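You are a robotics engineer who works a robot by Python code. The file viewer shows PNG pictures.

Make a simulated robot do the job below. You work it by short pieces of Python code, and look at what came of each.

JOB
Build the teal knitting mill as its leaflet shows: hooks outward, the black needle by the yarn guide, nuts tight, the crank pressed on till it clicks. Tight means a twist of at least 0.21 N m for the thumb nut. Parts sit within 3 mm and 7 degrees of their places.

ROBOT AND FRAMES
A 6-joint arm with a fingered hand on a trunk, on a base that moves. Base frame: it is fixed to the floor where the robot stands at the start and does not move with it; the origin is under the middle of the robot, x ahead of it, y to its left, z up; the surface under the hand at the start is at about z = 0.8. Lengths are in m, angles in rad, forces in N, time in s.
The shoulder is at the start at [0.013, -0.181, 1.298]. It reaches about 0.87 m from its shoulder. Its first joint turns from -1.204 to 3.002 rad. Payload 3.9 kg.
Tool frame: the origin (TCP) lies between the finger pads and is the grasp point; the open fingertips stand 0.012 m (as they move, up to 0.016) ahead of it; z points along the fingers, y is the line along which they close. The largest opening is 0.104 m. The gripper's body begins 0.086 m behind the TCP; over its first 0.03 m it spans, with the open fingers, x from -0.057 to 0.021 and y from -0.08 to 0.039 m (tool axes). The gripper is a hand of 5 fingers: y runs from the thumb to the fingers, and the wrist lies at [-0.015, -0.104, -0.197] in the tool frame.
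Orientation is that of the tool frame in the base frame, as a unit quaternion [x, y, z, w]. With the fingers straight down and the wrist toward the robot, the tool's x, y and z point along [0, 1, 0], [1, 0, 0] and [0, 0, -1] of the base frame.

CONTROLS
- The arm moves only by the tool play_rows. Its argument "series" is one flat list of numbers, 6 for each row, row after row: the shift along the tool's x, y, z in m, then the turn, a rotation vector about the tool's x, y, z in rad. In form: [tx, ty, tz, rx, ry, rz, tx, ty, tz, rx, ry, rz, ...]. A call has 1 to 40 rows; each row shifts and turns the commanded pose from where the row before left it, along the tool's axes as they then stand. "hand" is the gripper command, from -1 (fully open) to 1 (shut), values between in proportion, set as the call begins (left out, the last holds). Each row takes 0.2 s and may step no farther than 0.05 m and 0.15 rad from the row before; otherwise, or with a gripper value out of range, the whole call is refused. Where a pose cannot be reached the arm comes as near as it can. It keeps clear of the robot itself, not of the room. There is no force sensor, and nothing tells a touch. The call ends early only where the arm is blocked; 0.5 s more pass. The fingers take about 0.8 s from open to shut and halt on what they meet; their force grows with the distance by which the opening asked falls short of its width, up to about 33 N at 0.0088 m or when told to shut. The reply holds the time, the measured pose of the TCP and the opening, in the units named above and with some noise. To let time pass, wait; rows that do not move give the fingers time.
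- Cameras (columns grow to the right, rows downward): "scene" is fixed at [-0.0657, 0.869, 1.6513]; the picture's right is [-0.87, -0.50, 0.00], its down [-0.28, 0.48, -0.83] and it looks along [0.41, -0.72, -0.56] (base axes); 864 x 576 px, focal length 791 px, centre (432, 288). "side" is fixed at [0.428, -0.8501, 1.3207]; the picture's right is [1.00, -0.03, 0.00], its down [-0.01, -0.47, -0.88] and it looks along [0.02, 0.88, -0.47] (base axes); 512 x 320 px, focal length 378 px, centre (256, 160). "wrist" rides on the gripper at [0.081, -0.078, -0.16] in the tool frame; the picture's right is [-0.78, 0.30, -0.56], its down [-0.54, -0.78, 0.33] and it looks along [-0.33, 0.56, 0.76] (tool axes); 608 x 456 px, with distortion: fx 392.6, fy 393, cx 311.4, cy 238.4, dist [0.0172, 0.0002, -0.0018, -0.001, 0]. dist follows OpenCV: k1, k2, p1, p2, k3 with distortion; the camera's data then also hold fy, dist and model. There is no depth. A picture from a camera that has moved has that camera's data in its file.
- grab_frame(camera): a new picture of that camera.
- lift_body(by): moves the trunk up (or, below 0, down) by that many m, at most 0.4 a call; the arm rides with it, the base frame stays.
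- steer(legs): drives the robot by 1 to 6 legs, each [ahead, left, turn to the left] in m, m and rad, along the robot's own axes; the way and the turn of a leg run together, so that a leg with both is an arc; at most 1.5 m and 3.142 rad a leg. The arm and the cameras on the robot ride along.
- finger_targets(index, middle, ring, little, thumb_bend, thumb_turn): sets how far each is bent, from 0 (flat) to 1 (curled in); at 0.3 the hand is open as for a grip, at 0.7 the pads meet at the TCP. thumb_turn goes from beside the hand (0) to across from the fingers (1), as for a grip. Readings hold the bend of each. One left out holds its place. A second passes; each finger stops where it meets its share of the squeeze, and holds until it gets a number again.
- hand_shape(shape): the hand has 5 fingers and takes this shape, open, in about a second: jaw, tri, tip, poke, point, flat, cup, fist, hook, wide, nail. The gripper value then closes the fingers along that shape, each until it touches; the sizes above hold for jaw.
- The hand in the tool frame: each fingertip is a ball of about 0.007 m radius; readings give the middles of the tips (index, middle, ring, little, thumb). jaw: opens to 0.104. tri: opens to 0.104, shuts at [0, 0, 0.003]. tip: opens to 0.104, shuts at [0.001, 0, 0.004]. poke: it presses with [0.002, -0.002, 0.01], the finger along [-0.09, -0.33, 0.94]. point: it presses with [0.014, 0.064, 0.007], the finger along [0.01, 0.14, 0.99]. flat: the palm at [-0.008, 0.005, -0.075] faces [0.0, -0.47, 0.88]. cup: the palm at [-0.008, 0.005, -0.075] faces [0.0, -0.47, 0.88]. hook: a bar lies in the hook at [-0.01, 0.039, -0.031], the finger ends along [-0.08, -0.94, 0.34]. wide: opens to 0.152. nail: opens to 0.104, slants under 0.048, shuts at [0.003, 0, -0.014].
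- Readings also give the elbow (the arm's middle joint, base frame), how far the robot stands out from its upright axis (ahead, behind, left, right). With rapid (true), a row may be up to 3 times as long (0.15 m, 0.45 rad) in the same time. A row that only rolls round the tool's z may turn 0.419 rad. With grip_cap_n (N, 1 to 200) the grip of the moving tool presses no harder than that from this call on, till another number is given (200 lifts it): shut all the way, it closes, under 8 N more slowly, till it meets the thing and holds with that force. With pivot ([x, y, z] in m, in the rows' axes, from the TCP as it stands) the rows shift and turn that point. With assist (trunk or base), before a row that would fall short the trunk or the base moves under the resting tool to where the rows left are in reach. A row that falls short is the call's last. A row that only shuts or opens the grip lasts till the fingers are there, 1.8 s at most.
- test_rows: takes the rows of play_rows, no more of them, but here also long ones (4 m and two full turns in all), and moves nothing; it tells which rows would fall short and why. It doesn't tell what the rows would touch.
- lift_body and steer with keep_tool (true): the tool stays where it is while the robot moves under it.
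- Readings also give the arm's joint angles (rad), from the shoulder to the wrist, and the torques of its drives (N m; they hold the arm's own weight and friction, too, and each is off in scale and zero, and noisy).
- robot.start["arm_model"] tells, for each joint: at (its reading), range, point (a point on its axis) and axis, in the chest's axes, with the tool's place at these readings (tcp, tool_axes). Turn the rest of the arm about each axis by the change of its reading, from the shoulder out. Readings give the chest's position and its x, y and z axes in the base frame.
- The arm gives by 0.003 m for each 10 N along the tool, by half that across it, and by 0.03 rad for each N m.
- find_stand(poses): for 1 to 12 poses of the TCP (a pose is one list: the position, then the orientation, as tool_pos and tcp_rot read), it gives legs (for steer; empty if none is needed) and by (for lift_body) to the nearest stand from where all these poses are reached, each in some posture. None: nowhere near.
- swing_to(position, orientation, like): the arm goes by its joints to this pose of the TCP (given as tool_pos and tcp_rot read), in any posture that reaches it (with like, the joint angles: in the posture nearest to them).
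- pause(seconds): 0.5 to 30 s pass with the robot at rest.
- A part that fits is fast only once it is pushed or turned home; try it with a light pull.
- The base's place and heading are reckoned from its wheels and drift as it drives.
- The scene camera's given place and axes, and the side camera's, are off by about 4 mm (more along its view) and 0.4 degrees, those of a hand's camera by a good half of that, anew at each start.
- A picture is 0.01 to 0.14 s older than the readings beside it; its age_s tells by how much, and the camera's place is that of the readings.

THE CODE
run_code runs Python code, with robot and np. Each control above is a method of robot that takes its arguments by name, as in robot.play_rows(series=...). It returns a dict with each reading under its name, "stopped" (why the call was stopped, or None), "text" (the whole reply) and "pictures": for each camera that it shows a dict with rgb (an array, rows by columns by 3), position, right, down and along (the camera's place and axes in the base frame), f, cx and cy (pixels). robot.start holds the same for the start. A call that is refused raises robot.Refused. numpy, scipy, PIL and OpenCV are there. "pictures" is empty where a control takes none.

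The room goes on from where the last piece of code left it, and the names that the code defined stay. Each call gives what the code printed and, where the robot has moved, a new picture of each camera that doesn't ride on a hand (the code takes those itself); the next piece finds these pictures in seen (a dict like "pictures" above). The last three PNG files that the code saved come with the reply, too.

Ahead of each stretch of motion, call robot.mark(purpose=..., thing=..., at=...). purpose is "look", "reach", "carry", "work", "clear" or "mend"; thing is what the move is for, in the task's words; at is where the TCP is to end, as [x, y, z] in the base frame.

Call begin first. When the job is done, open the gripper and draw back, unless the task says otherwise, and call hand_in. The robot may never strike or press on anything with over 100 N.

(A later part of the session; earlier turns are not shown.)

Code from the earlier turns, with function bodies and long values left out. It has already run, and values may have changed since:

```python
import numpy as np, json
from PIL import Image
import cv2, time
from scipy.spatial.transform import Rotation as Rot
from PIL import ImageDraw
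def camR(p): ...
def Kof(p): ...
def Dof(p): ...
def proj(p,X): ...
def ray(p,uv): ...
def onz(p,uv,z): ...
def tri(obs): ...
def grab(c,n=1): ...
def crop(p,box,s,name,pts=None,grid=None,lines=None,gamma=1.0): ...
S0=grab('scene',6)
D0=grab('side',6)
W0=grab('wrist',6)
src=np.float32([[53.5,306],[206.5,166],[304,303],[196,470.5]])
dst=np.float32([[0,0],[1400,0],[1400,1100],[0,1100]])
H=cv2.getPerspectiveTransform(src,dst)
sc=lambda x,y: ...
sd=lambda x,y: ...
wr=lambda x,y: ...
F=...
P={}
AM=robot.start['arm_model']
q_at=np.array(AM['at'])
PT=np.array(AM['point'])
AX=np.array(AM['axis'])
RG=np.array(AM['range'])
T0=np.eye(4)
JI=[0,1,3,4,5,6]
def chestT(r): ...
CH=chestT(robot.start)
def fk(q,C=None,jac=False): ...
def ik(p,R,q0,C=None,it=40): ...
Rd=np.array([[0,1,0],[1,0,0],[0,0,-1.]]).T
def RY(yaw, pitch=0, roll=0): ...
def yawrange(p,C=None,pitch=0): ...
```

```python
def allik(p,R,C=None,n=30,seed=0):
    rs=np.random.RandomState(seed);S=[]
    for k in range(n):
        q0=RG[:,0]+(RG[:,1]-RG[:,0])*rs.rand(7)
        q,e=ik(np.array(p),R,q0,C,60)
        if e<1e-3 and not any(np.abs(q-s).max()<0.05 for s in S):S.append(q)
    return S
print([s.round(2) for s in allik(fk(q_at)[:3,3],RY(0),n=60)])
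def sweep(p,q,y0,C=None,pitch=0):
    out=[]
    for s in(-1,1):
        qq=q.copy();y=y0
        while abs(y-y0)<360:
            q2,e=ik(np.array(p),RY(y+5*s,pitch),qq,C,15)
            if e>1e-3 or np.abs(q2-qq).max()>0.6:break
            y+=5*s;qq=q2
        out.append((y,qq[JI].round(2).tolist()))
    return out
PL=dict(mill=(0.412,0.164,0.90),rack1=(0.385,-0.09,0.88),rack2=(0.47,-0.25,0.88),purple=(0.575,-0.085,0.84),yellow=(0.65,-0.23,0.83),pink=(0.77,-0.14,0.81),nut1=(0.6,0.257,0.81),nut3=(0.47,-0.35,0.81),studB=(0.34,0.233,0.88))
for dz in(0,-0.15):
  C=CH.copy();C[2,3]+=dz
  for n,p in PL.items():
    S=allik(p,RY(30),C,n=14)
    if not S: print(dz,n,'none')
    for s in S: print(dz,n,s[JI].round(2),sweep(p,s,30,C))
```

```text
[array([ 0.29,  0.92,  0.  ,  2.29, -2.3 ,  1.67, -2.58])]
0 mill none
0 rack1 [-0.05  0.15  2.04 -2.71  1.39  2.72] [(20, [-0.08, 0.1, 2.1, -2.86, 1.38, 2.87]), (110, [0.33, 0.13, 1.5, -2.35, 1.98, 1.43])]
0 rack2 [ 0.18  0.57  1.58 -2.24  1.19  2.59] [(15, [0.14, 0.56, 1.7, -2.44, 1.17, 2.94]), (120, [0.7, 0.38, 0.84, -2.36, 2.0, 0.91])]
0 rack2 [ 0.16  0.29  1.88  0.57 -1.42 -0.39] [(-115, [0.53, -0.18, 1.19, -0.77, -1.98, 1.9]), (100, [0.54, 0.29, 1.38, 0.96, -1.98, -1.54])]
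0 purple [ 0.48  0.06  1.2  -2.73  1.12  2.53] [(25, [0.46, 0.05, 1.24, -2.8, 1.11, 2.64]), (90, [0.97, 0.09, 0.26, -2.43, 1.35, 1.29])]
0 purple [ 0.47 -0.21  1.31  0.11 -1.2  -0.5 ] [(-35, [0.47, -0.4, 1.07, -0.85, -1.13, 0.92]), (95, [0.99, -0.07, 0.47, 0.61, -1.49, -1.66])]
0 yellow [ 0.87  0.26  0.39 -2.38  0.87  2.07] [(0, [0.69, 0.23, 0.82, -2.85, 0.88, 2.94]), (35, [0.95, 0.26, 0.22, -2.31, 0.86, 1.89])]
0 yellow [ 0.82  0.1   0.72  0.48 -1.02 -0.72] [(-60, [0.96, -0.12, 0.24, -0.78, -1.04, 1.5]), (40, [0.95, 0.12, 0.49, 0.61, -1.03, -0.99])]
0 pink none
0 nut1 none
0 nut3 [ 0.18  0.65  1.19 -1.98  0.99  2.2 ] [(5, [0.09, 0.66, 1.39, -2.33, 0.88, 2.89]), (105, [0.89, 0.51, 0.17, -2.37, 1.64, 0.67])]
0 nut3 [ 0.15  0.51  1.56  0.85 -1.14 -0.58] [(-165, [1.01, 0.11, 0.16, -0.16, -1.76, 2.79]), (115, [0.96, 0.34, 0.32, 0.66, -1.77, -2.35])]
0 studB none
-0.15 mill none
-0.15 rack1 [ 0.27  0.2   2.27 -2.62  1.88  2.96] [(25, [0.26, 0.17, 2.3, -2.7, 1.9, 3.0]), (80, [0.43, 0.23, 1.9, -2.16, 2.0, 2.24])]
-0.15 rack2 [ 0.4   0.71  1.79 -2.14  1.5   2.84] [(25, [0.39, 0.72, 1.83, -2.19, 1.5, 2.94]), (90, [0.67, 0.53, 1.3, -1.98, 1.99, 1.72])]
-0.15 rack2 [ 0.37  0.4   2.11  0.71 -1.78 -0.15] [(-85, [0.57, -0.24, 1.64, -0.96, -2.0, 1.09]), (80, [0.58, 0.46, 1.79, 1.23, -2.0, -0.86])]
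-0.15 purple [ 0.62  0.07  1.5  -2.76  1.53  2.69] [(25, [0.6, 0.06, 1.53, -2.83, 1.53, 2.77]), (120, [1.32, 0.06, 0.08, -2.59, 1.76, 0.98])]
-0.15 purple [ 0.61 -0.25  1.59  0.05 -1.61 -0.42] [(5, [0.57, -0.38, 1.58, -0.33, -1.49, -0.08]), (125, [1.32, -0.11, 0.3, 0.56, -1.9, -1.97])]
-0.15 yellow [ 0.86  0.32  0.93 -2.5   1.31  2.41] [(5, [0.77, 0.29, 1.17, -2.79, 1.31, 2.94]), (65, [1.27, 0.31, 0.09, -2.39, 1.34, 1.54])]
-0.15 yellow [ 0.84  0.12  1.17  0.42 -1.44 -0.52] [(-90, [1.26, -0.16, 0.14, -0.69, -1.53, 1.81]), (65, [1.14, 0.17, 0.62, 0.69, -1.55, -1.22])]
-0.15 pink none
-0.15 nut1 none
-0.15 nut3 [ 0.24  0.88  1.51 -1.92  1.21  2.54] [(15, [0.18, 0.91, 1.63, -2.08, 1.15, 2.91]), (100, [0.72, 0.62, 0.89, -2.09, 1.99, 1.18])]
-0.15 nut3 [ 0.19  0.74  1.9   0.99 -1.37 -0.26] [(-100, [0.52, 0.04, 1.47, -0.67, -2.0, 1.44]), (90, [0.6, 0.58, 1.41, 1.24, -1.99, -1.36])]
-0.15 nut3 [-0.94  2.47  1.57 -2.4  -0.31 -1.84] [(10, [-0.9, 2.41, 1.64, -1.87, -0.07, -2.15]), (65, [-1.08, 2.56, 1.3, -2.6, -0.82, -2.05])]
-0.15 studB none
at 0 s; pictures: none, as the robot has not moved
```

```python
AXn=np.array([a/np.linalg.norm(a) if np.linalg.norm(a)>0 else a for a in AX])
def fkv(Q):
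    n=len(Q);R=np.tile(np.eye(3),(n,1,1));t=np.zeros((n,3));ax=[];pt=[]
    for i in JI:
        a=AXn[i];ax.append(R@a);pt.append(R@PT[i]+t)
        th=Q[:,i]-q_at[i];K=np.array([[0,-a[2],a[1]],[a[2],0,-a[0]],[-a[1],a[0],0]])
        Ri=np.eye(3)+np.sin(th)[:,None,None]*K+(1-np.cos(th))[:,None,None]*(K@K)
        ti=PT[i]-Ri@PT[i]
        t=t+np.einsum('nij,nj->ni',R,ti);R=R@Ri
    p=t+R@T0[:3,3];R=R@T0[:3,:3]
    J=np.stack([np.c_[np.cross(a,p-q),a] for a,q in zip(ax,pt)],2)
    return p,R,J,np.stack(pt,1)
def ikv(Pt,Rt,Q0,it=25,clip=True):
    Q=Q0.copy()
    for k in range(it):
        p,R,J,_=fkv(Q)
        e=np.c_[Pt-p,Rot.from_matrix(Rt@R.transpose(0,2,1)).as_rotvec()]
        dq=np.einsum('nji,nj->ni',J,np.linalg.solve(J@J.transpose(0,2,1)+1e-4*np.eye(6),e[...,None])[...,0])
        dq*=np.minimum(1,0.4/(np.abs(dq).max(1)+1e-9))[:,None]
        Q[:,JI]+=dq
        if clip:Q=np.clip(Q,RG[:,0]+np.array([.03,.03,0,.1,.03,.03,.03]),RG[:,1]-np.array([.03,.03,0,.03,.03,.03,.03]))
    return Q,np.linalg.norm(e,axis=1)
xs=np.arange(0.30,0.71,0.05);ys=np.arange(-0.65,0.01,0.05)
def ymap(zrel,qs,y0):
    G=np.array([(x,y,zrel) for x in xs for y in ys]);n=len(G)
    Q,e=ikv(G,np.tile(RY(y0),(n,1,1)),np.tile(qs,(n,1)),60);ok0=e<2e-3
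    res=[]
    for s in(-1,1):
        ok=ok0.copy();lim=np.full(n,y0);QQ=Q.copy()
        for k in range(1,27):
            Q2,e=ikv(G,np.tile(RY(y0+10*k*s),(n,1,1)),QQ,8)
            ok&=(e<2e-3)&(np.abs(Q2-QQ).max(1)<0.7);lim[ok]=y0+10*k*s;QQ=Q2
        res.append(lim)
    print('z rel',zrel,' x down, y across',ys.round(2))
    for i,x in enumerate(xs):
        print('%.2f'%x,' '.join(('%4d:%-4d'%(res[0][i*len(ys)+j],res[1][i*len(ys)+j]) if ok0[i*len(ys)+j] else '    -    ') for j in range(len(ys))))
qB=np.array([0.15,0.51,0,1.56,0.85,-1.14,-0.58])
for z in(-0.47,-0.40,-0.33): ymap(z,qB,20)
qA=np.array([0.18,0.57,0,1.58,-2.24,1.19,2.59])
ymap(-0.44,qA,60)
qA2=np.array([0.18,0.57,0,1.58,-2.24,1.19,-2.59])
ymap(-0.44,qA2,-20)
```

```text
z rel -0.47  x down, y across [-0.65 -0.6  -0.55 -0.5  -0.45 -0.4  -0.35 -0.3  -0.25 -0.2  -0.15 -0.1
 -0.05  0.  ]
0.30  -20:40     10:80       -         -         -         -     -110:120  -110:120  -120:110   -20:110    10:100      -         -         -    
0.35 -150:30   -170:60     10:100    20:110  -120:110  -110:110  -110:110  -110:110  -120:110   -30:100    10:100      -         -         -    
0.40 -130:20   -150:40   -170:70   -140:110  -130:110  -120:110  -120:110  -110:110  -120:100   -40:100     0:100      -         -         -    
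0.45     -     -130:30   -140:50   -160:70   -180:100  -130:110  -120:110  -120:100  -120:100  -120:100   -10:100    20:100      -         -    
0.50     -         -     -120:30   -130:50   -140:70   -150:90   -170:120  -140:120  -130:110  -130:110   -30:110    10:120      -         -    
0.55     -         -         -     -100:30   -110:50   -120:60   -130:80   -130:90   -130:110  -130:110  -120:120   -10:120    20:120      -    
0.60     -         -         -         -      -90:30    -90:40   -100:50   -100:70   -100:80   -100:80    -90:90    -40:90     10:90       -    
0.65     -         -         -         -         -       20:20    -70:30    -70:40    -70:50    -70:60    -70:60    -60:60    -20:60     20:60  
0.70     -         -         -         -         -         -         -         -      -40:20    -40:20    -30:30    -20:30    -10:30       -    
z rel -0.4  x down, y across [-0.65 -0.6  -0.55 -0.5  -0.45 -0.4  -0.35 -0.3  -0.25 -0.2  -0.15 -0.1
 -0.05  0.  ]
0.30     -         -         -         -         -         -         -         -         -         -         -         -         -         -    
0.35   10:50       -         -         -         -         -         -     -100:110  -100:110   -10:100    20:80       -         -         -    
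0.40 -150:30      0:60     10:90       -         -     -100:30   -100:100  -100:100  -100:100   -20:90     10:80       -         -         -    
0.45 -130:20   -140:40   -160:70   -120:100  -110:90   -100:90   -100:100  -100:100  -100:90    -40:90      0:80       -         -         -    
0.50     -     -120:20   -130:50   -150:70   -130:90   -120:90   -110:90   -110:90   -110:90   -110:90    -10:90     20:90       -         -    
0.55     -         -     -110:30   -120:50   -130:60   -140:80   -150:100  -120:120  -120:100  -110:100   -30:100    10:110      -         -    
0.60     -         -         -      -90:20   -100:40   -110:60   -110:70   -120:80   -120:90   -110:100  -110:100   -10:110    20:110      -    
0.65     -         -         -         -      -80:20    -80:30    -90:50    -90:60    -90:60    -90:70    -80:80    -70:80      0:80       -    
0.70     -         -         -         -         -         -      -60:20    -60:30    -60:40    -60:40    -50:50    -50:50    -40:50     10:40  
z rel -0.33  x down, y across [-0.65 -0.6  -0.55 -0.5  -0.45 -0.4  -0.35 -0.3  -0.25 -0.2  -0.15 -0.1
 -0.05  0.  ]
0.30     -         -         -         -         -         -         -         -         -         -         -         -         -         -    
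0.35     -         -         -         -         -         -         -         -         -         -         -         -         -         -    
0.40   10:40       -         -         -         -         -         -      -80:100   -90:100   -10:90     20:70       -         -         -    
0.45 -140:30   -150:50     10:80     20:80     20:90    -80:90    -80:90    -80:90    -90:90    -30:80     10:70       -         -         -    
0.50     -     -130:30   -140:60   -120:80   -100:80    -90:80    -90:80    -90:80    -90:80    -90:80      0:70       -         -         -    
0.55     -     -110:20   -120:40   -130:60   -140:80   -110:100  -100:80   -100:80   -100:80   -100:80    -20:80     10:80       -         -    
0.60     -         -      -90:20   -110:40   -110:50   -120:70   -130:80   -130:90   -130:100  -110:110  -120:100     0:120      -         -    
0.65     -         -         -         -      -90:30    -90:40   -100:60   -100:70   -100:80   -100:80    -90:90    -20:90     10:90       -    
0.70     -         -         -         -         -      -60:20    -70:30    -70:40    -70:50    -70:50    -60:60    -60:60    -10:60     20:60  
z rel -0.44  x down, y across [-0.65 -0.6  -0.55 -0.5  -0.45 -0.4  -0.35 -0.3  -0.25 -0.2  -0.15 -0.1
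 -0.05  0.  ]
0.30     -       30:70     40:120    60:120    60:70       -       60:130    40:130    40:120    40:120    30:110    20:110    30:100    50:100 
0.35     -         -       10:100    30:120    30:120    20:120    20:120    30:120    30:120    30:110    30:110    20:110    40:110    50:110 
0.40     -         -      -10:70      0:120    10:110    10:110    20:110    20:110    30:110    30:110    20:110    20:110    40:110    50:110 
0.45     -         -         -        0:70      0:110    10:120    10:110    20:110    20:110    20:110    20:110    20:110    40:120    50:120 
0.50     -         -         -         -        0:70     10:90     10:120    10:130    20:120    20:120    20:120    20:130    30:140    50:150 
0.55     -         -         -         -         -        0:60     10:80     10:100    10:110    10:120    20:120    20:120    30:120    40:120 
0.60     -         -         -         -         -         -         -       10:70     10:80     10:80     20:90     20:90     30:90     40:90  
0.65     -         -         -         -         -         -         -         -         -       10:60     20:60     20:60     30:60     40:60  
0.70     -         -         -         -         -         -         -         -         -         -         -         -         -         -    
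z rel -0.44  x down, y across [-0.65 -0.6  -0.55 -0.5  -0.45 -0.4  -0.35 -0.3  -0.25 -0.2  -0.15 -0.1
 -0.05  0.  ]
0.30     -         -         -         -         -         -         -         -         -         -         -         -         -         -    
0.35     -         -         -         -      -80:-20   -50:50    -30:10    -20:10       -         -         -         -         -         -    
0.40     -         -      -80:-20   -70:-20   -60:-10   -40:0     -30:0     -20:0        -         -         -         -         -         -    
0.45     -         -         -      -60:-20   -50:-20   -40:-10   -30:-10   -20:0        -         -         -         -         -         -    
0.50     -         -         -         -      -40:-20   -30:-20   -20:-10      -         -         -         -         -         -         -    
0.55     -         -         -         -         -      -30:-20   -20:-20      -         -         -         -         -         -         -    
0.60     -         -         -         -         -         -      -20:-20      -         -         -         -         -         -         -    
0.65     -         -         -         -         -         -         -         -         -         -         -         -         -         -    
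0.70     -         -         -         -         -         -         -         -         -         -         -         -         -         -
at 0 s; pictures: none, as the robot has not moved
```

```python
t0=time.time()
gx=np.arange(-0.05,0.76,0.03);gy=np.arange(-0.86,0.05,0.03);gyaw=np.arange(-240,130,15)
GM={}
def buildmap(zrel):
    G=np.array([(x,y,zrel) for x in gx for y in gy]);n=len(G)
    az=np.degrees(np.arctan2(G[:,1]+0.177,G[:,0]-0.04))
    y0=np.clip(np.round((az*1.1+25)/15)*15,-150,60)
    Rt=lambda ys:Rot.from_euler('z',ys[:,None],degrees=True).as_matrix()@Rd
    Q0=np.tile(qB,(n,1));Q0[:,1]=np.clip(-np.radians(az)*0.9,0,1.5)
    Q,e=ikv(G,Rt(y0),Q0,40);ok0=(e<2e-3)&(Q[:,5]<0)
    lim=[]
    for s in(-1,1):
        ok=ok0.copy();L=y0.copy();QQ=Q.copy()
        for k in range(1,22):
            idx=np.where(ok)[0]
            if len(idx)==0:break
            Q2,e=ikv(G[idx],Rt(y0[idx]+10*k*s),QQ[idx],7)
            g=(e<2e-3)&(np.abs(Q2-QQ[idx]).max(1)<0.7);ok[idx]=g;L[idx[g]]=y0[idx[g]]+10*k*s;QQ[idx]=Q2
        L[~ok0]=np.nan;lim.append(L.reshape(len(gx),len(gy)))
    return lim
for z in(-0.48,-0.42,-0.36):
    GM[z]=buildmap(z)
    print(z,time.time()-t0,gy[::2].round(2))
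    for i in range(0,len(gx),2):
        print('%5.2f'%gx[i],' '.join('%4d:%-4d'%(GM[z][0][i,j],GM[z][1][i,j]) if np.isfinite(GM[z][0][i,j]) else '    -    ' for j in range(0,len(gy),2)))
```

```text
-0.48 0.6188361644744873 [-0.86 -0.8  -0.74 -0.68 -0.62 -0.56 -0.5  -0.44 -0.38 -0.32 -0.26 -0.2
 -0.14 -0.08 -0.02  0.04]
-0.05     -         -         -         -         -         -         -         -         -         -         -         -         -         -         -         -    
 0.01     -         -         -         -         -         -         -         -         -         -         -         -         -         -         -         -    
 0.07     -         -         -         -         -         -         -         -         -         -         -         -         -         -         -         -    
 0.13     -     -140:-60      -         -         -         -         -         -         -     -125:-45      -         -         -         -         -         -    
 0.19     -     -130:-50   -60:-60      -         -         -         -         -         -     -120:-10   -70:130    -5:115    25:105      -         -         -    
 0.25     -     -110:-40  -145:-35      -         -         -         -         -     -110:-10  -115:45   -120:120   -15:115    20:100      -         -         -    
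 0.31     -         -     -125:-15  -155:15   -175:-15  -150:-20  -130:-20  -120:30   -115:125  -110:120  -120:110   -25:105    20:100      -         -         -    
 0.37     -         -     -105:-25  -130:10   -150:40   -180:70   -140:110  -125:115  -115:115  -120:110  -115:105   -35:105    10:100    45:95       -         -    
 0.43     -         -         -     -100:-10  -130:20   -150:50   -165:75   -135:145  -130:110  -120:110  -115:105  -115:105     0:100    35:105      -         -    
 0.49     -         -         -         -     -100:0    -115:25   -135:55   -145:75   -160:100  -140:140  -135:115  -125:115   -20:110    25:125      -         -    
 0.55     -         -         -         -         -      -85:5    -105:25   -110:50   -120:70   -125:85   -125:105  -125:115  -120:120     0:120    35:115      -    
 0.61     -         -         -         -         -         -      -70:0     -80:20    -90:40    -95:55    -95:65    -85:75    -80:80    -30:80     15:85     45:75  
 0.67     -         -         -         -         -         -         -         -      -50:0     -55:25    -55:35    -60:40    -50:50    -40:50    -15:45       -    
 0.73     -         -         -         -         -         -         -         -         -         -         -         -         -         -         -         -    
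-0.42 1.1858606338500977 [-0.86 -0.8  -0.74 -0.68 -0.62 -0.56 -0.5  -0.44 -0.38 -0.32 -0.26 -0.2
 -0.14 -0.08 -0.02  0.04]
-0.05     -         -         -         -         -         -         -         -         -         -         -         -         -         -         -         -    
 0.01  -75:-65      -         -         -         -         -         -         -         -         -         -         -         -         -         -         -    
 0.07     -         -         -         -         -         -         -         -         -         -         -         -         -         -         -         -    
 0.13  -60:-60      -         -         -         -         -         -         -         -         -         -         -         -         -         -         -    
 0.19     -         -         -         -         -         -         -         -         -     -110:-30      -         -         -         -         -         -    
 0.25     -     -130:-50      -         -         -         -         -         -         -     -105:-15      -         -         -         -         -         -    
 0.31     -     -105:-35   -75:-35      -         -         -         -         -         -     -100:0    -110:110    -5:105    30:90       -         -         -    
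 0.37     -         -     -115:-15  -140:20       -         -         -         -      -95:35   -100:110  -105:105   -15:95     20:90       -         -         -    
 0.43     -         -      -90:-30  -120:10   -140:30   -160:60   -125:105  -115:95   -110:100  -100:100  -105:95    -35:95     10:90     45:85       -         -    
 0.49     -         -         -      -90:-10  -110:20   -135:45   -145:65   -135:95   -120:100  -110:100  -115:95   -105:95      0:90     25:95       -         -    
 0.55     -         -         -         -      -85:-5   -105:15   -115:45   -130:60   -140:80   -145:105  -155:125  -125:115   -30:110    20:140    45:135      -    
 0.61     -         -         -         -         -      -65:-5    -80:20   -100:40   -100:50   -105:65   -105:85   -105:85   -100:90      0:100    25:95       -    
 0.67     -         -         -         -         -         -         -      -60:0     -70:20    -75:35    -75:45    -70:60    -70:60    -60:60      5:65     35:55  
 0.73     -         -         -         -         -         -         -         -         -         -         -         -         -         -         -         -    
-0.36 1.7484533786773682 [-0.86 -0.8  -0.74 -0.68 -0.62 -0.56 -0.5  -0.44 -0.38 -0.32 -0.26 -0.2
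 -0.14 -0.08 -0.02  0.04]
-0.05     -         -         -         -         -         -         -         -         -         -         -         -         -         -         -         -    
 0.01     -         -         -         -         -         -         -         -         -         -         -         -         -         -         -         -    
 0.07     -         -         -         -         -         -         -         -         -         -         -         -         -         -         -         -    
 0.13     -         -         -         -         -         -         -         -         -         -         -         -         -         -         -         -    
 0.19  -60:-50      -         -         -         -         -         -         -         -         -         -         -         -         -         -         -    
 0.25 -100:-50      -         -         -         -         -         -         -         -         -         -         -         -         -         -         -    
 0.31     -      -45:-25      -         -         -         -         -         -         -         -         -         -         -         -         -         -    
 0.37     -      -95:-35   -95:-5       -         -         -         -         -         -      -90:0     -95:105   -15:95     20:70       -         -         -    
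 0.43     -         -     -110:-10  -130:20   -150:-10      -         -      -95:-15   -90:100   -90:100   -95:95    -25:85     20:70     45:65       -         -    
 0.49     -         -         -     -100:0    -120:30   -145:55   -125:85   -105:85   -100:90   -100:90    -95:85    -95:85      0:80     35:75       -         -    
 0.55     -         -         -      -70:-30   -95:5    -115:25   -125:55   -140:70   -120:100  -105:85   -105:85   -105:85    -10:90     20:90       -         -    
 0.61     -         -         -         -         -      -85:5    -100:30   -110:50   -110:60   -115:75   -115:95   -115:105  -110:110    10:110    35:105      -    
 0.67     -         -         -         -         -         -         -      -70:20    -80:30    -85:45    -85:55    -80:70    -80:70    -30:70     15:75     45:65  
 0.73     -         -         -         -         -         -         -         -         -       15:15    -45:25    -50:30    -40:40    -30:40       -         -
at 0 s; pictures: none, as the robot has not moved
```

```python
LOG=[];VIEWS=[]
state={}
def poseof(r): return np.array(r['tool_pos'],float),Rot.from_quat(r['tcp_rot']).as_matrix()
def ypr(R):
    y=np.degrees(np.arctan2(R[1,1],R[0,1]))
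    d=Rot.from_matrix(RY(y).T@R).as_euler('XYZ',degrees=True)
    return np.round([y,d[0],d[1]],2)
def note(r,show=True):
    global CH
    state['r']=r;CH=chestT(r);LOG.append({k:v for k,v in r.items() if k!='pictures'})
    if show:
        p,R=poseof(r)
        print('t',r['time'],'stop',r['stopped'],'p',p,'ypr',ypr(R),'w',r['gripper_width'],'q',r['joint angles'])
    return r
def drive(x,y,h,**kw):
    x0,y0,h0=state['r']['robot x, y, heading']
    d=np.array([[np.cos(h0),np.sin(h0)],[-np.sin(h0),np.cos(h0)]])@np.array([x-x0,y-y0]);th=h-h0
    V=np.eye(2) if abs(th)<1e-4 else np.array([[np.sin(th),np.cos(th)-1],[1-np.cos(th),np.sin(th)]])/th
    a=np.linalg.solve(V,d)
    r=note(robot.steer(legs=[[float(a[0]),float(a[1]),float(th)]],**kw));print(r['robot x, y, heading']);return r
note(robot.start)
def view(name,n=3):
    p=grab('wrist',n);p['name']=name;p['r']={k:v for k,v in state['r'].items() if k!='pictures'};p['stand']=state.get('stand',0);VIEWS.append(p);return p
W0['name']='w0';W0['r']=LOG[-1];W0['stand']=0;VIEWS.append(W0)
robot.mark(purpose='reach',thing='purple needle cylinder',at=[0.402,0.073,1.067])
r=drive(-0.047,0.09,np.radians(30));state['stand']=1
print(r['text'])
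W1=view('w1')
print({a:b for a,b in W1.items() if a not in('rgb','r')})
crop(W1,(0,0,608,456),2.2,'w.png',grid=50)
```

```text
t 0.0 stop None p [ 0.3836 -0.2406  1.0669] ypr [ 0.   -0.    0.16] w 0.1036 q [0.288, 0.922, 0.0, 2.292, -2.299, 1.674, -2.587]
t 2.4 stop None p [0.4069 0.071  1.0664] ypr [29.74  0.06  0.1 ] w 0.1036 q [0.288, 0.922, 0.0, 2.292, -2.299, 1.674, -2.587]
[-0.0467, 0.0872, 0.521]
time: 2.4
tool_pos: [0.4069, 0.071, 1.0664]
tcp_rot: [0.502, 0.865, 0.0, -0.001]
gripper_width: 0.1036
shape: jaw
bend: [0.3, 0.3, 0.3, 0.3, 0.3, 0.97]
fingertips: [[0.0057, 0.0584, 0.0032], [-0.011, 0.0584, 0.0039], [-0.028, 0.0579, 0.0003], [-0.043, 0.0568, -0.0193], [0.0005, -0.0586, 0.0021]]
joint angles: [0.288, 0.922, 0.0, 2.292, -2.299, 1.674, -2.587]
joint torques: [9.14, 8.44, -0.18, 1.1, 0.2, -1.03, 0.12]
elbow: [0.2594, -0.2478, 1.1155]
trunk travel left (down, up): [-0.4, 0.057]
robot x, y, heading: [-0.0467, 0.0872, 0.521]
stands out: [0.46, 0.32, 0.284, 0.529]
chest position: [-0.0674, 0.0722, 1.2976]
chest axes: [[0.8676, 0.4972, -0.0101], [-0.4972, 0.8676, 0.0028], [0.0102, 0.0026, 0.9999]]
{'position': array([0.2972, 0.1036, 1.2253]), 'right': array([ 0.6437, -0.5265,  0.5553]), 'down': array([-0.4087, -0.8501, -0.3322]), 'along': array([ 0.647 , -0.0132, -0.7624]), 'f': 392.6, 'cx': 311.4, 'cy': 238.4, 'fy': 393.0, 'dist': array([ 0.0172,  0.0002, -0.0018, -0.001 ,  0.    ]), 'model': 'radial', 'age_s': 0.031, 'name': 'w1', 'stand': 1}
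at 2 s; pictures: scene, side, w.png
```

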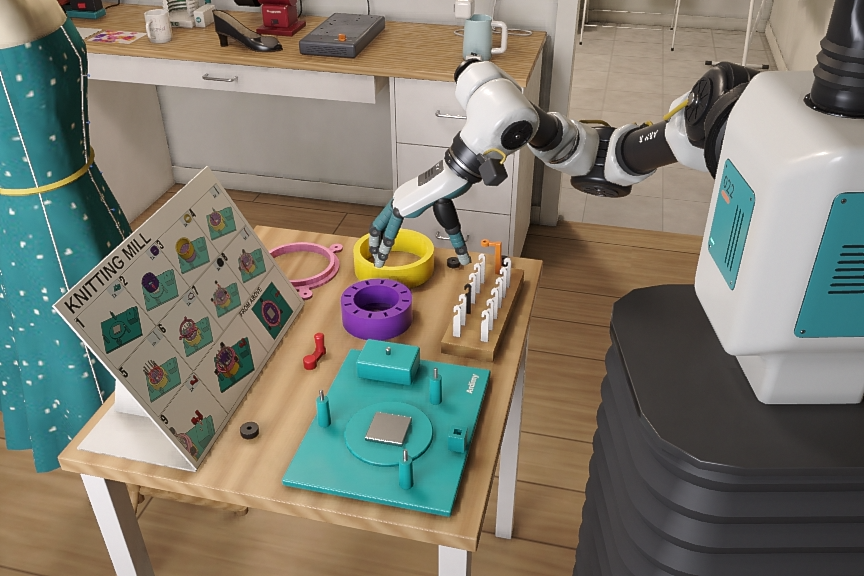

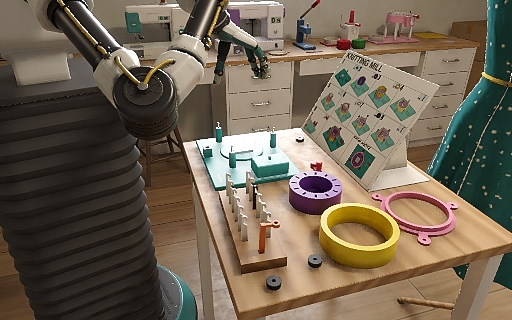

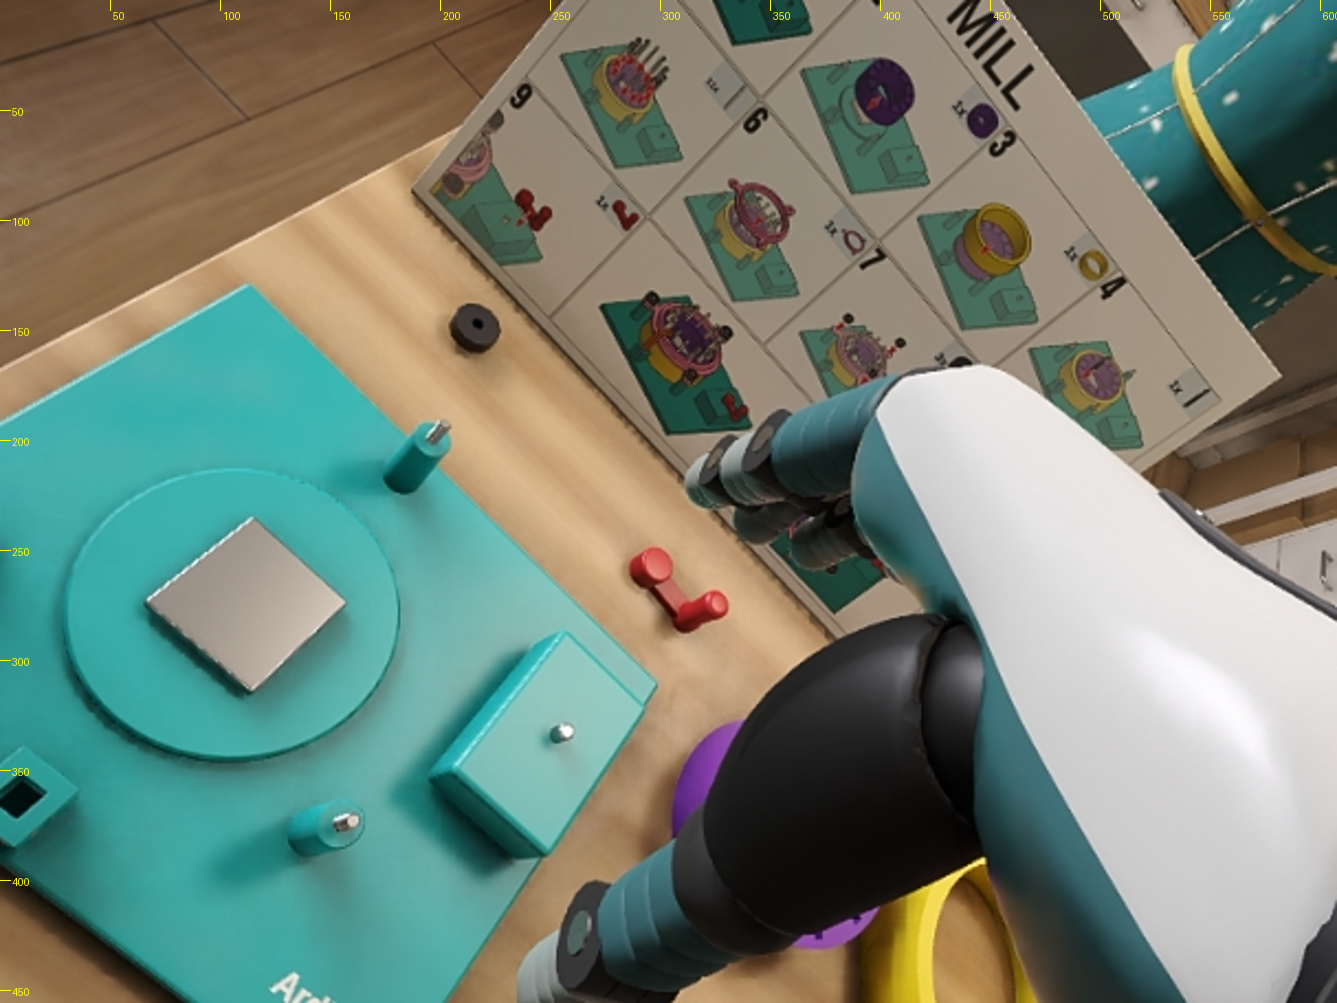

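```python
def rectify(p,O,ex,ey,w,h,name=None):
    U,V=np.meshgrid((np.arange(w)+.5)/w,(np.arange(h)+.5)/h)
    X=O+U.reshape(-1,1)*ex+V.reshape(-1,1)*ey
    uv=proj(p,X).astype(np.float32).reshape(h,w,2)
    im=cv2.remap(p['rgb'],uv[...,0],uv[...,1],cv2.INTER_CUBIC)
    if name:Image.fromarray(im).save(name)
    return im
LO=P['leaf tl']-[0,0,.006];Lx=P['leaf tr']-P['leaf tl'];Ly=P['leaf bl']-P['leaf tl']
im=rectify(W1,LO,Lx,Ly,1680,1200)
Image.fromarray(np.clip(im*1.5,0,255).astype(np.uint8)).save('leaf.png')
# hand-eye as reported
for W in(W0,W1):
    p,R=poseof(W['r']);print(R.T@(W['position']-p),(camR(W)@R).round(4))
print(proj(W1,[p+R@np.array(f) for f in W1['r']['fingertips']]))
```

```text
[ 0.08224295 -0.0806     -0.15646797] [[-0.7753  0.2957 -0.558 ]
 [-0.5348 -0.7774  0.3312]
 [-0.3359  0.5552  0.7609]]
[ 0.08300294 -0.07923454 -0.15867722] [[-0.7755  0.2971 -0.5569]
 [-0.5359 -0.7763  0.3321]
 [-0.3338  0.556   0.7613]]
[[330.01003136 218.07570452]
 [350.80261036 234.18843649]
 [375.55242729 248.15124371]
 [417.5973747  252.77315234]
 [263.8884981  437.46964623]]
at 2 s; pictures: leaf.png
```

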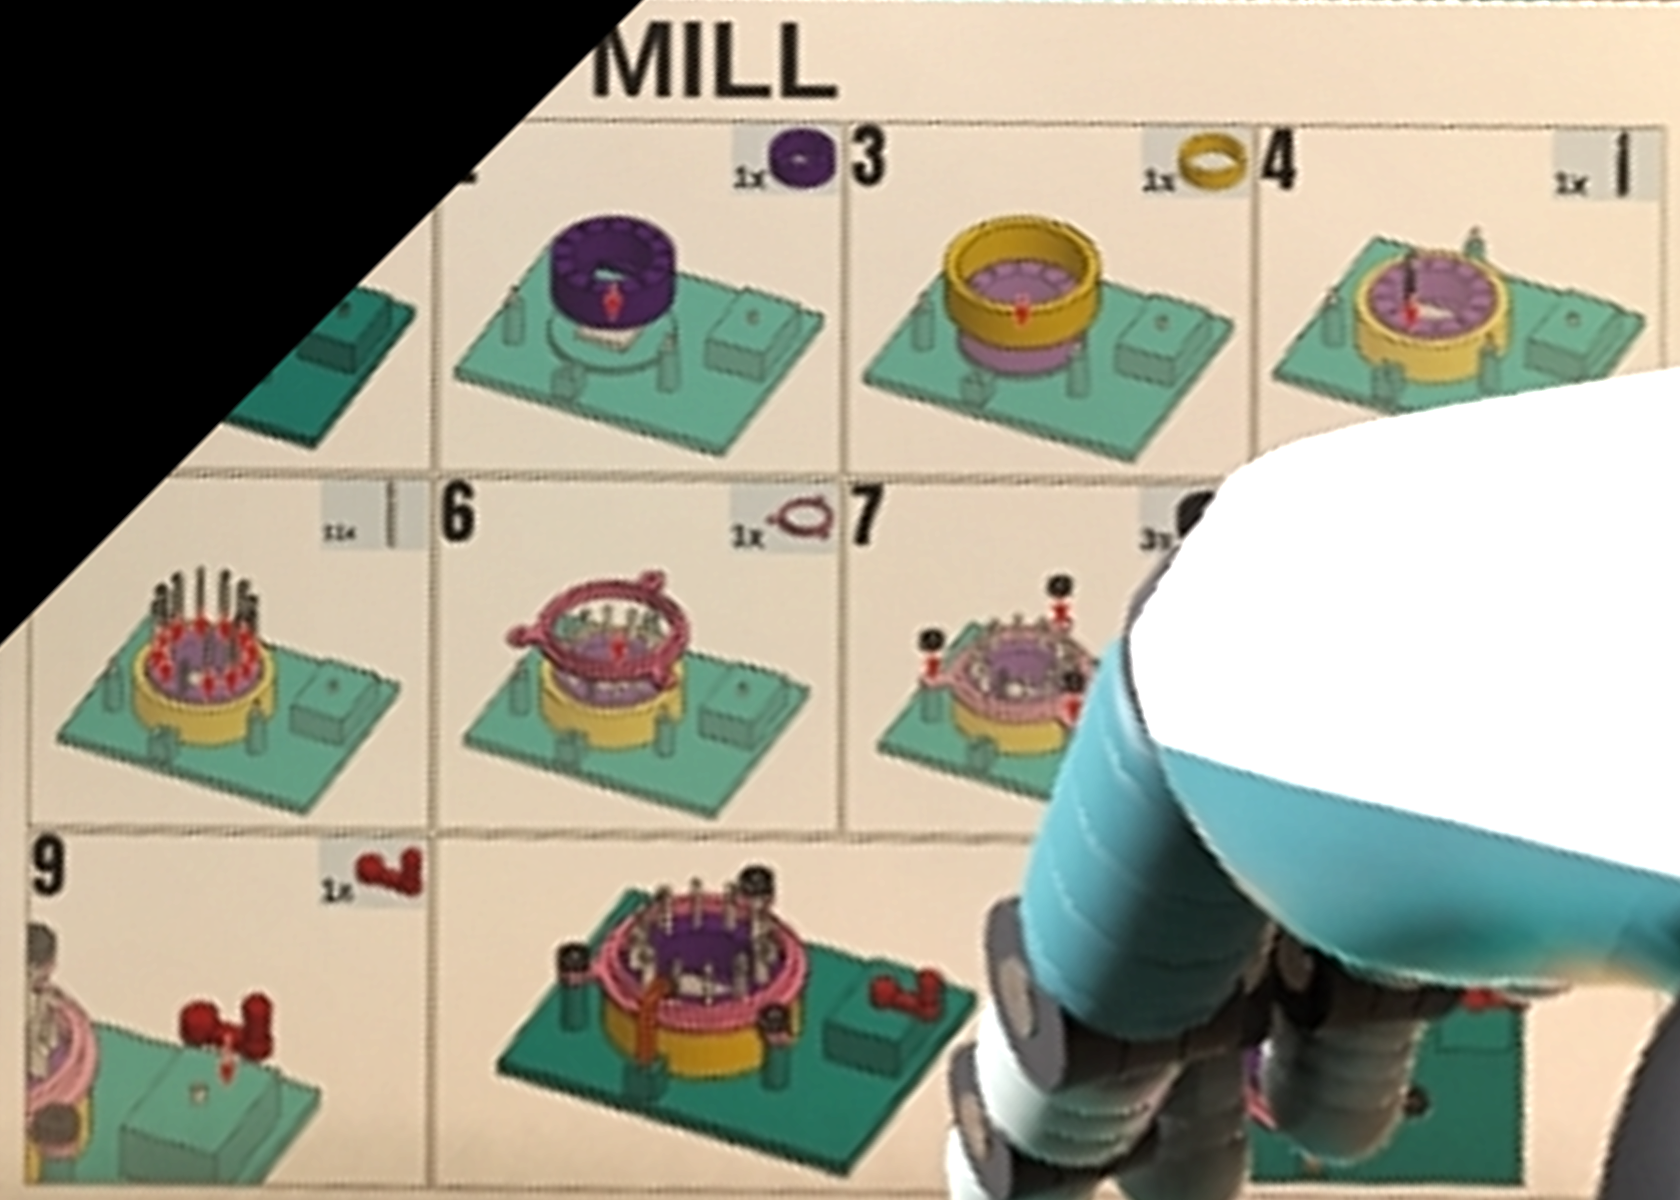

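```python
for i in range(8):
    r=robot.pause(seconds=0.5);g=robot.grab_frame(camera='wrist');W=g['pictures']['wrist']
    p,R=poseof(r);print(p,ypr(R),W['position'],W['along'],r['robot x, y, heading'],r['chest position'],r['joint torques'])
print(g.keys(),r.keys())
```

```text
[0.4064 0.072  1.0653] [29.74  0.06  0.1 ] [0.2979 0.1033 1.2237] [ 0.6463 -0.0117 -0.763 ] [-0.0467, 0.0872, 0.521] [-0.0672, 0.0717, 1.2976] [10.19, 7.42, -0.32, 1.54, 0.12, -0.93, 0.05]
[0.4064 0.0721 1.0653] [29.74  0.06  0.1 ] [0.2979 0.1033 1.2238] [ 0.6464 -0.0112 -0.7629] [-0.0468, 0.0872, 0.521] [-0.0672, 0.0717, 1.2976] [10.01, 8.44, -0.38, 1.51, 0.12, -0.92, 0.08]
[0.4064 0.0721 1.0653] [29.74  0.06  0.1 ] [0.2979 0.1033 1.2238] [ 0.6464 -0.0114 -0.7629] [-0.0468, 0.0872, 0.521] [-0.0672, 0.0717, 1.2976] [9.65, 8.09, -0.36, 1.59, 0.15, -0.97, 0.09]
[0.4064 0.072  1.0653] [29.74  0.06  0.1 ] [0.2979 0.1033 1.2237] [ 0.6465 -0.0114 -0.7629] [-0.0468, 0.0872, 0.521] [-0.0672, 0.0717, 1.2976] [9.88, 7.88, -0.46, 1.57, 0.12, -0.92, 0.1]
[0.4064 0.0721 1.0653] [29.74  0.06  0.1 ] [0.2979 0.1033 1.2238] [ 0.6465 -0.0114 -0.7629] [-0.0468, 0.0872, 0.521] [-0.0672, 0.0717, 1.2976] [9.74, 7.67, -0.02, 1.65, 0.18, -0.96, 0.06]
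[0.4064 0.0721 1.0653] [29.74  0.06  0.1 ] [0.2979 0.1033 1.2238] [ 0.6464 -0.0114 -0.7629] [-0.0468, 0.0872, 0.521] [-0.0672, 0.0717, 1.2976] [9.96, 7.82, -0.36, 1.53, 0.17, -1.01, 0.08]
[0.4064 0.0721 1.0653] [29.74  0.06  0.1 ] [0.2979 0.1033 1.2238] [ 0.6464 -0.0114 -0.7629] [-0.0468, 0.0872, 0.521] [-0.0672, 0.0717, 1.2976] [10.07, 8.0, -0.45, 1.48, 0.17, -0.95, 0.07]
[0.4064 0.0721 1.0653] [29.74  0.06  0.1 ] [0.2979 0.1033 1.2238] [ 0.6464 -0.0114 -0.7629] [-0.0468, 0.0872, 0.521] [-0.0672, 0.0717, 1.2976] [10.1, 7.91, -0.4, 1.61, 0.13, -0.97, 0.08]
dict_keys(['stopped', 'text', 'taken', 'pictures']) dict_keys(['stopped', 'text', 'time', 'tool_pos', 'tcp_rot', 'gripper_width', 'shape', 'bend', 'fingertips', 'joint angles', 'joint torques', 'elbow', 'trunk travel left (down, up)', 'robot x, y, heading', 'stands out', 'chest position', 'chest axes', 'pictures'])
at 6 s; pictures: scene, side
```

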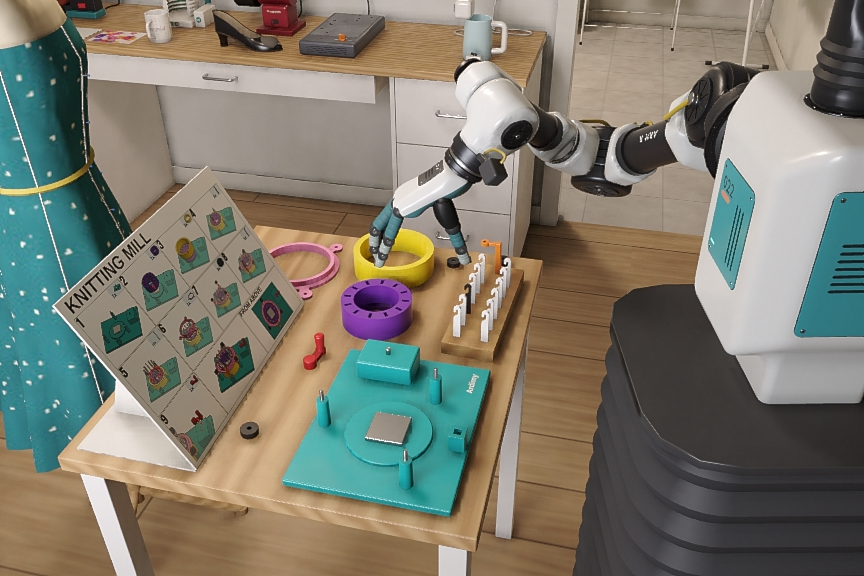

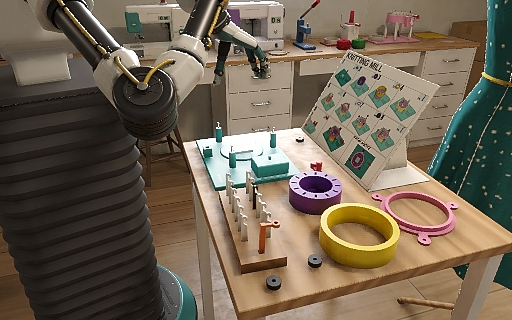

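```python
note(r,False)
W1=view('w1b',6);VIEWS.pop(1)
crop(W1,(0,110,320,456),4,'w.png',grid=20)
crop(S0,(270,330,500,525),6,'s.png',grid=10)
crop(S0,(330,220,530,365),7,'s2.png',grid=10)
```

```text
at 6 s; pictures: w.png, s.png, s2.png
```

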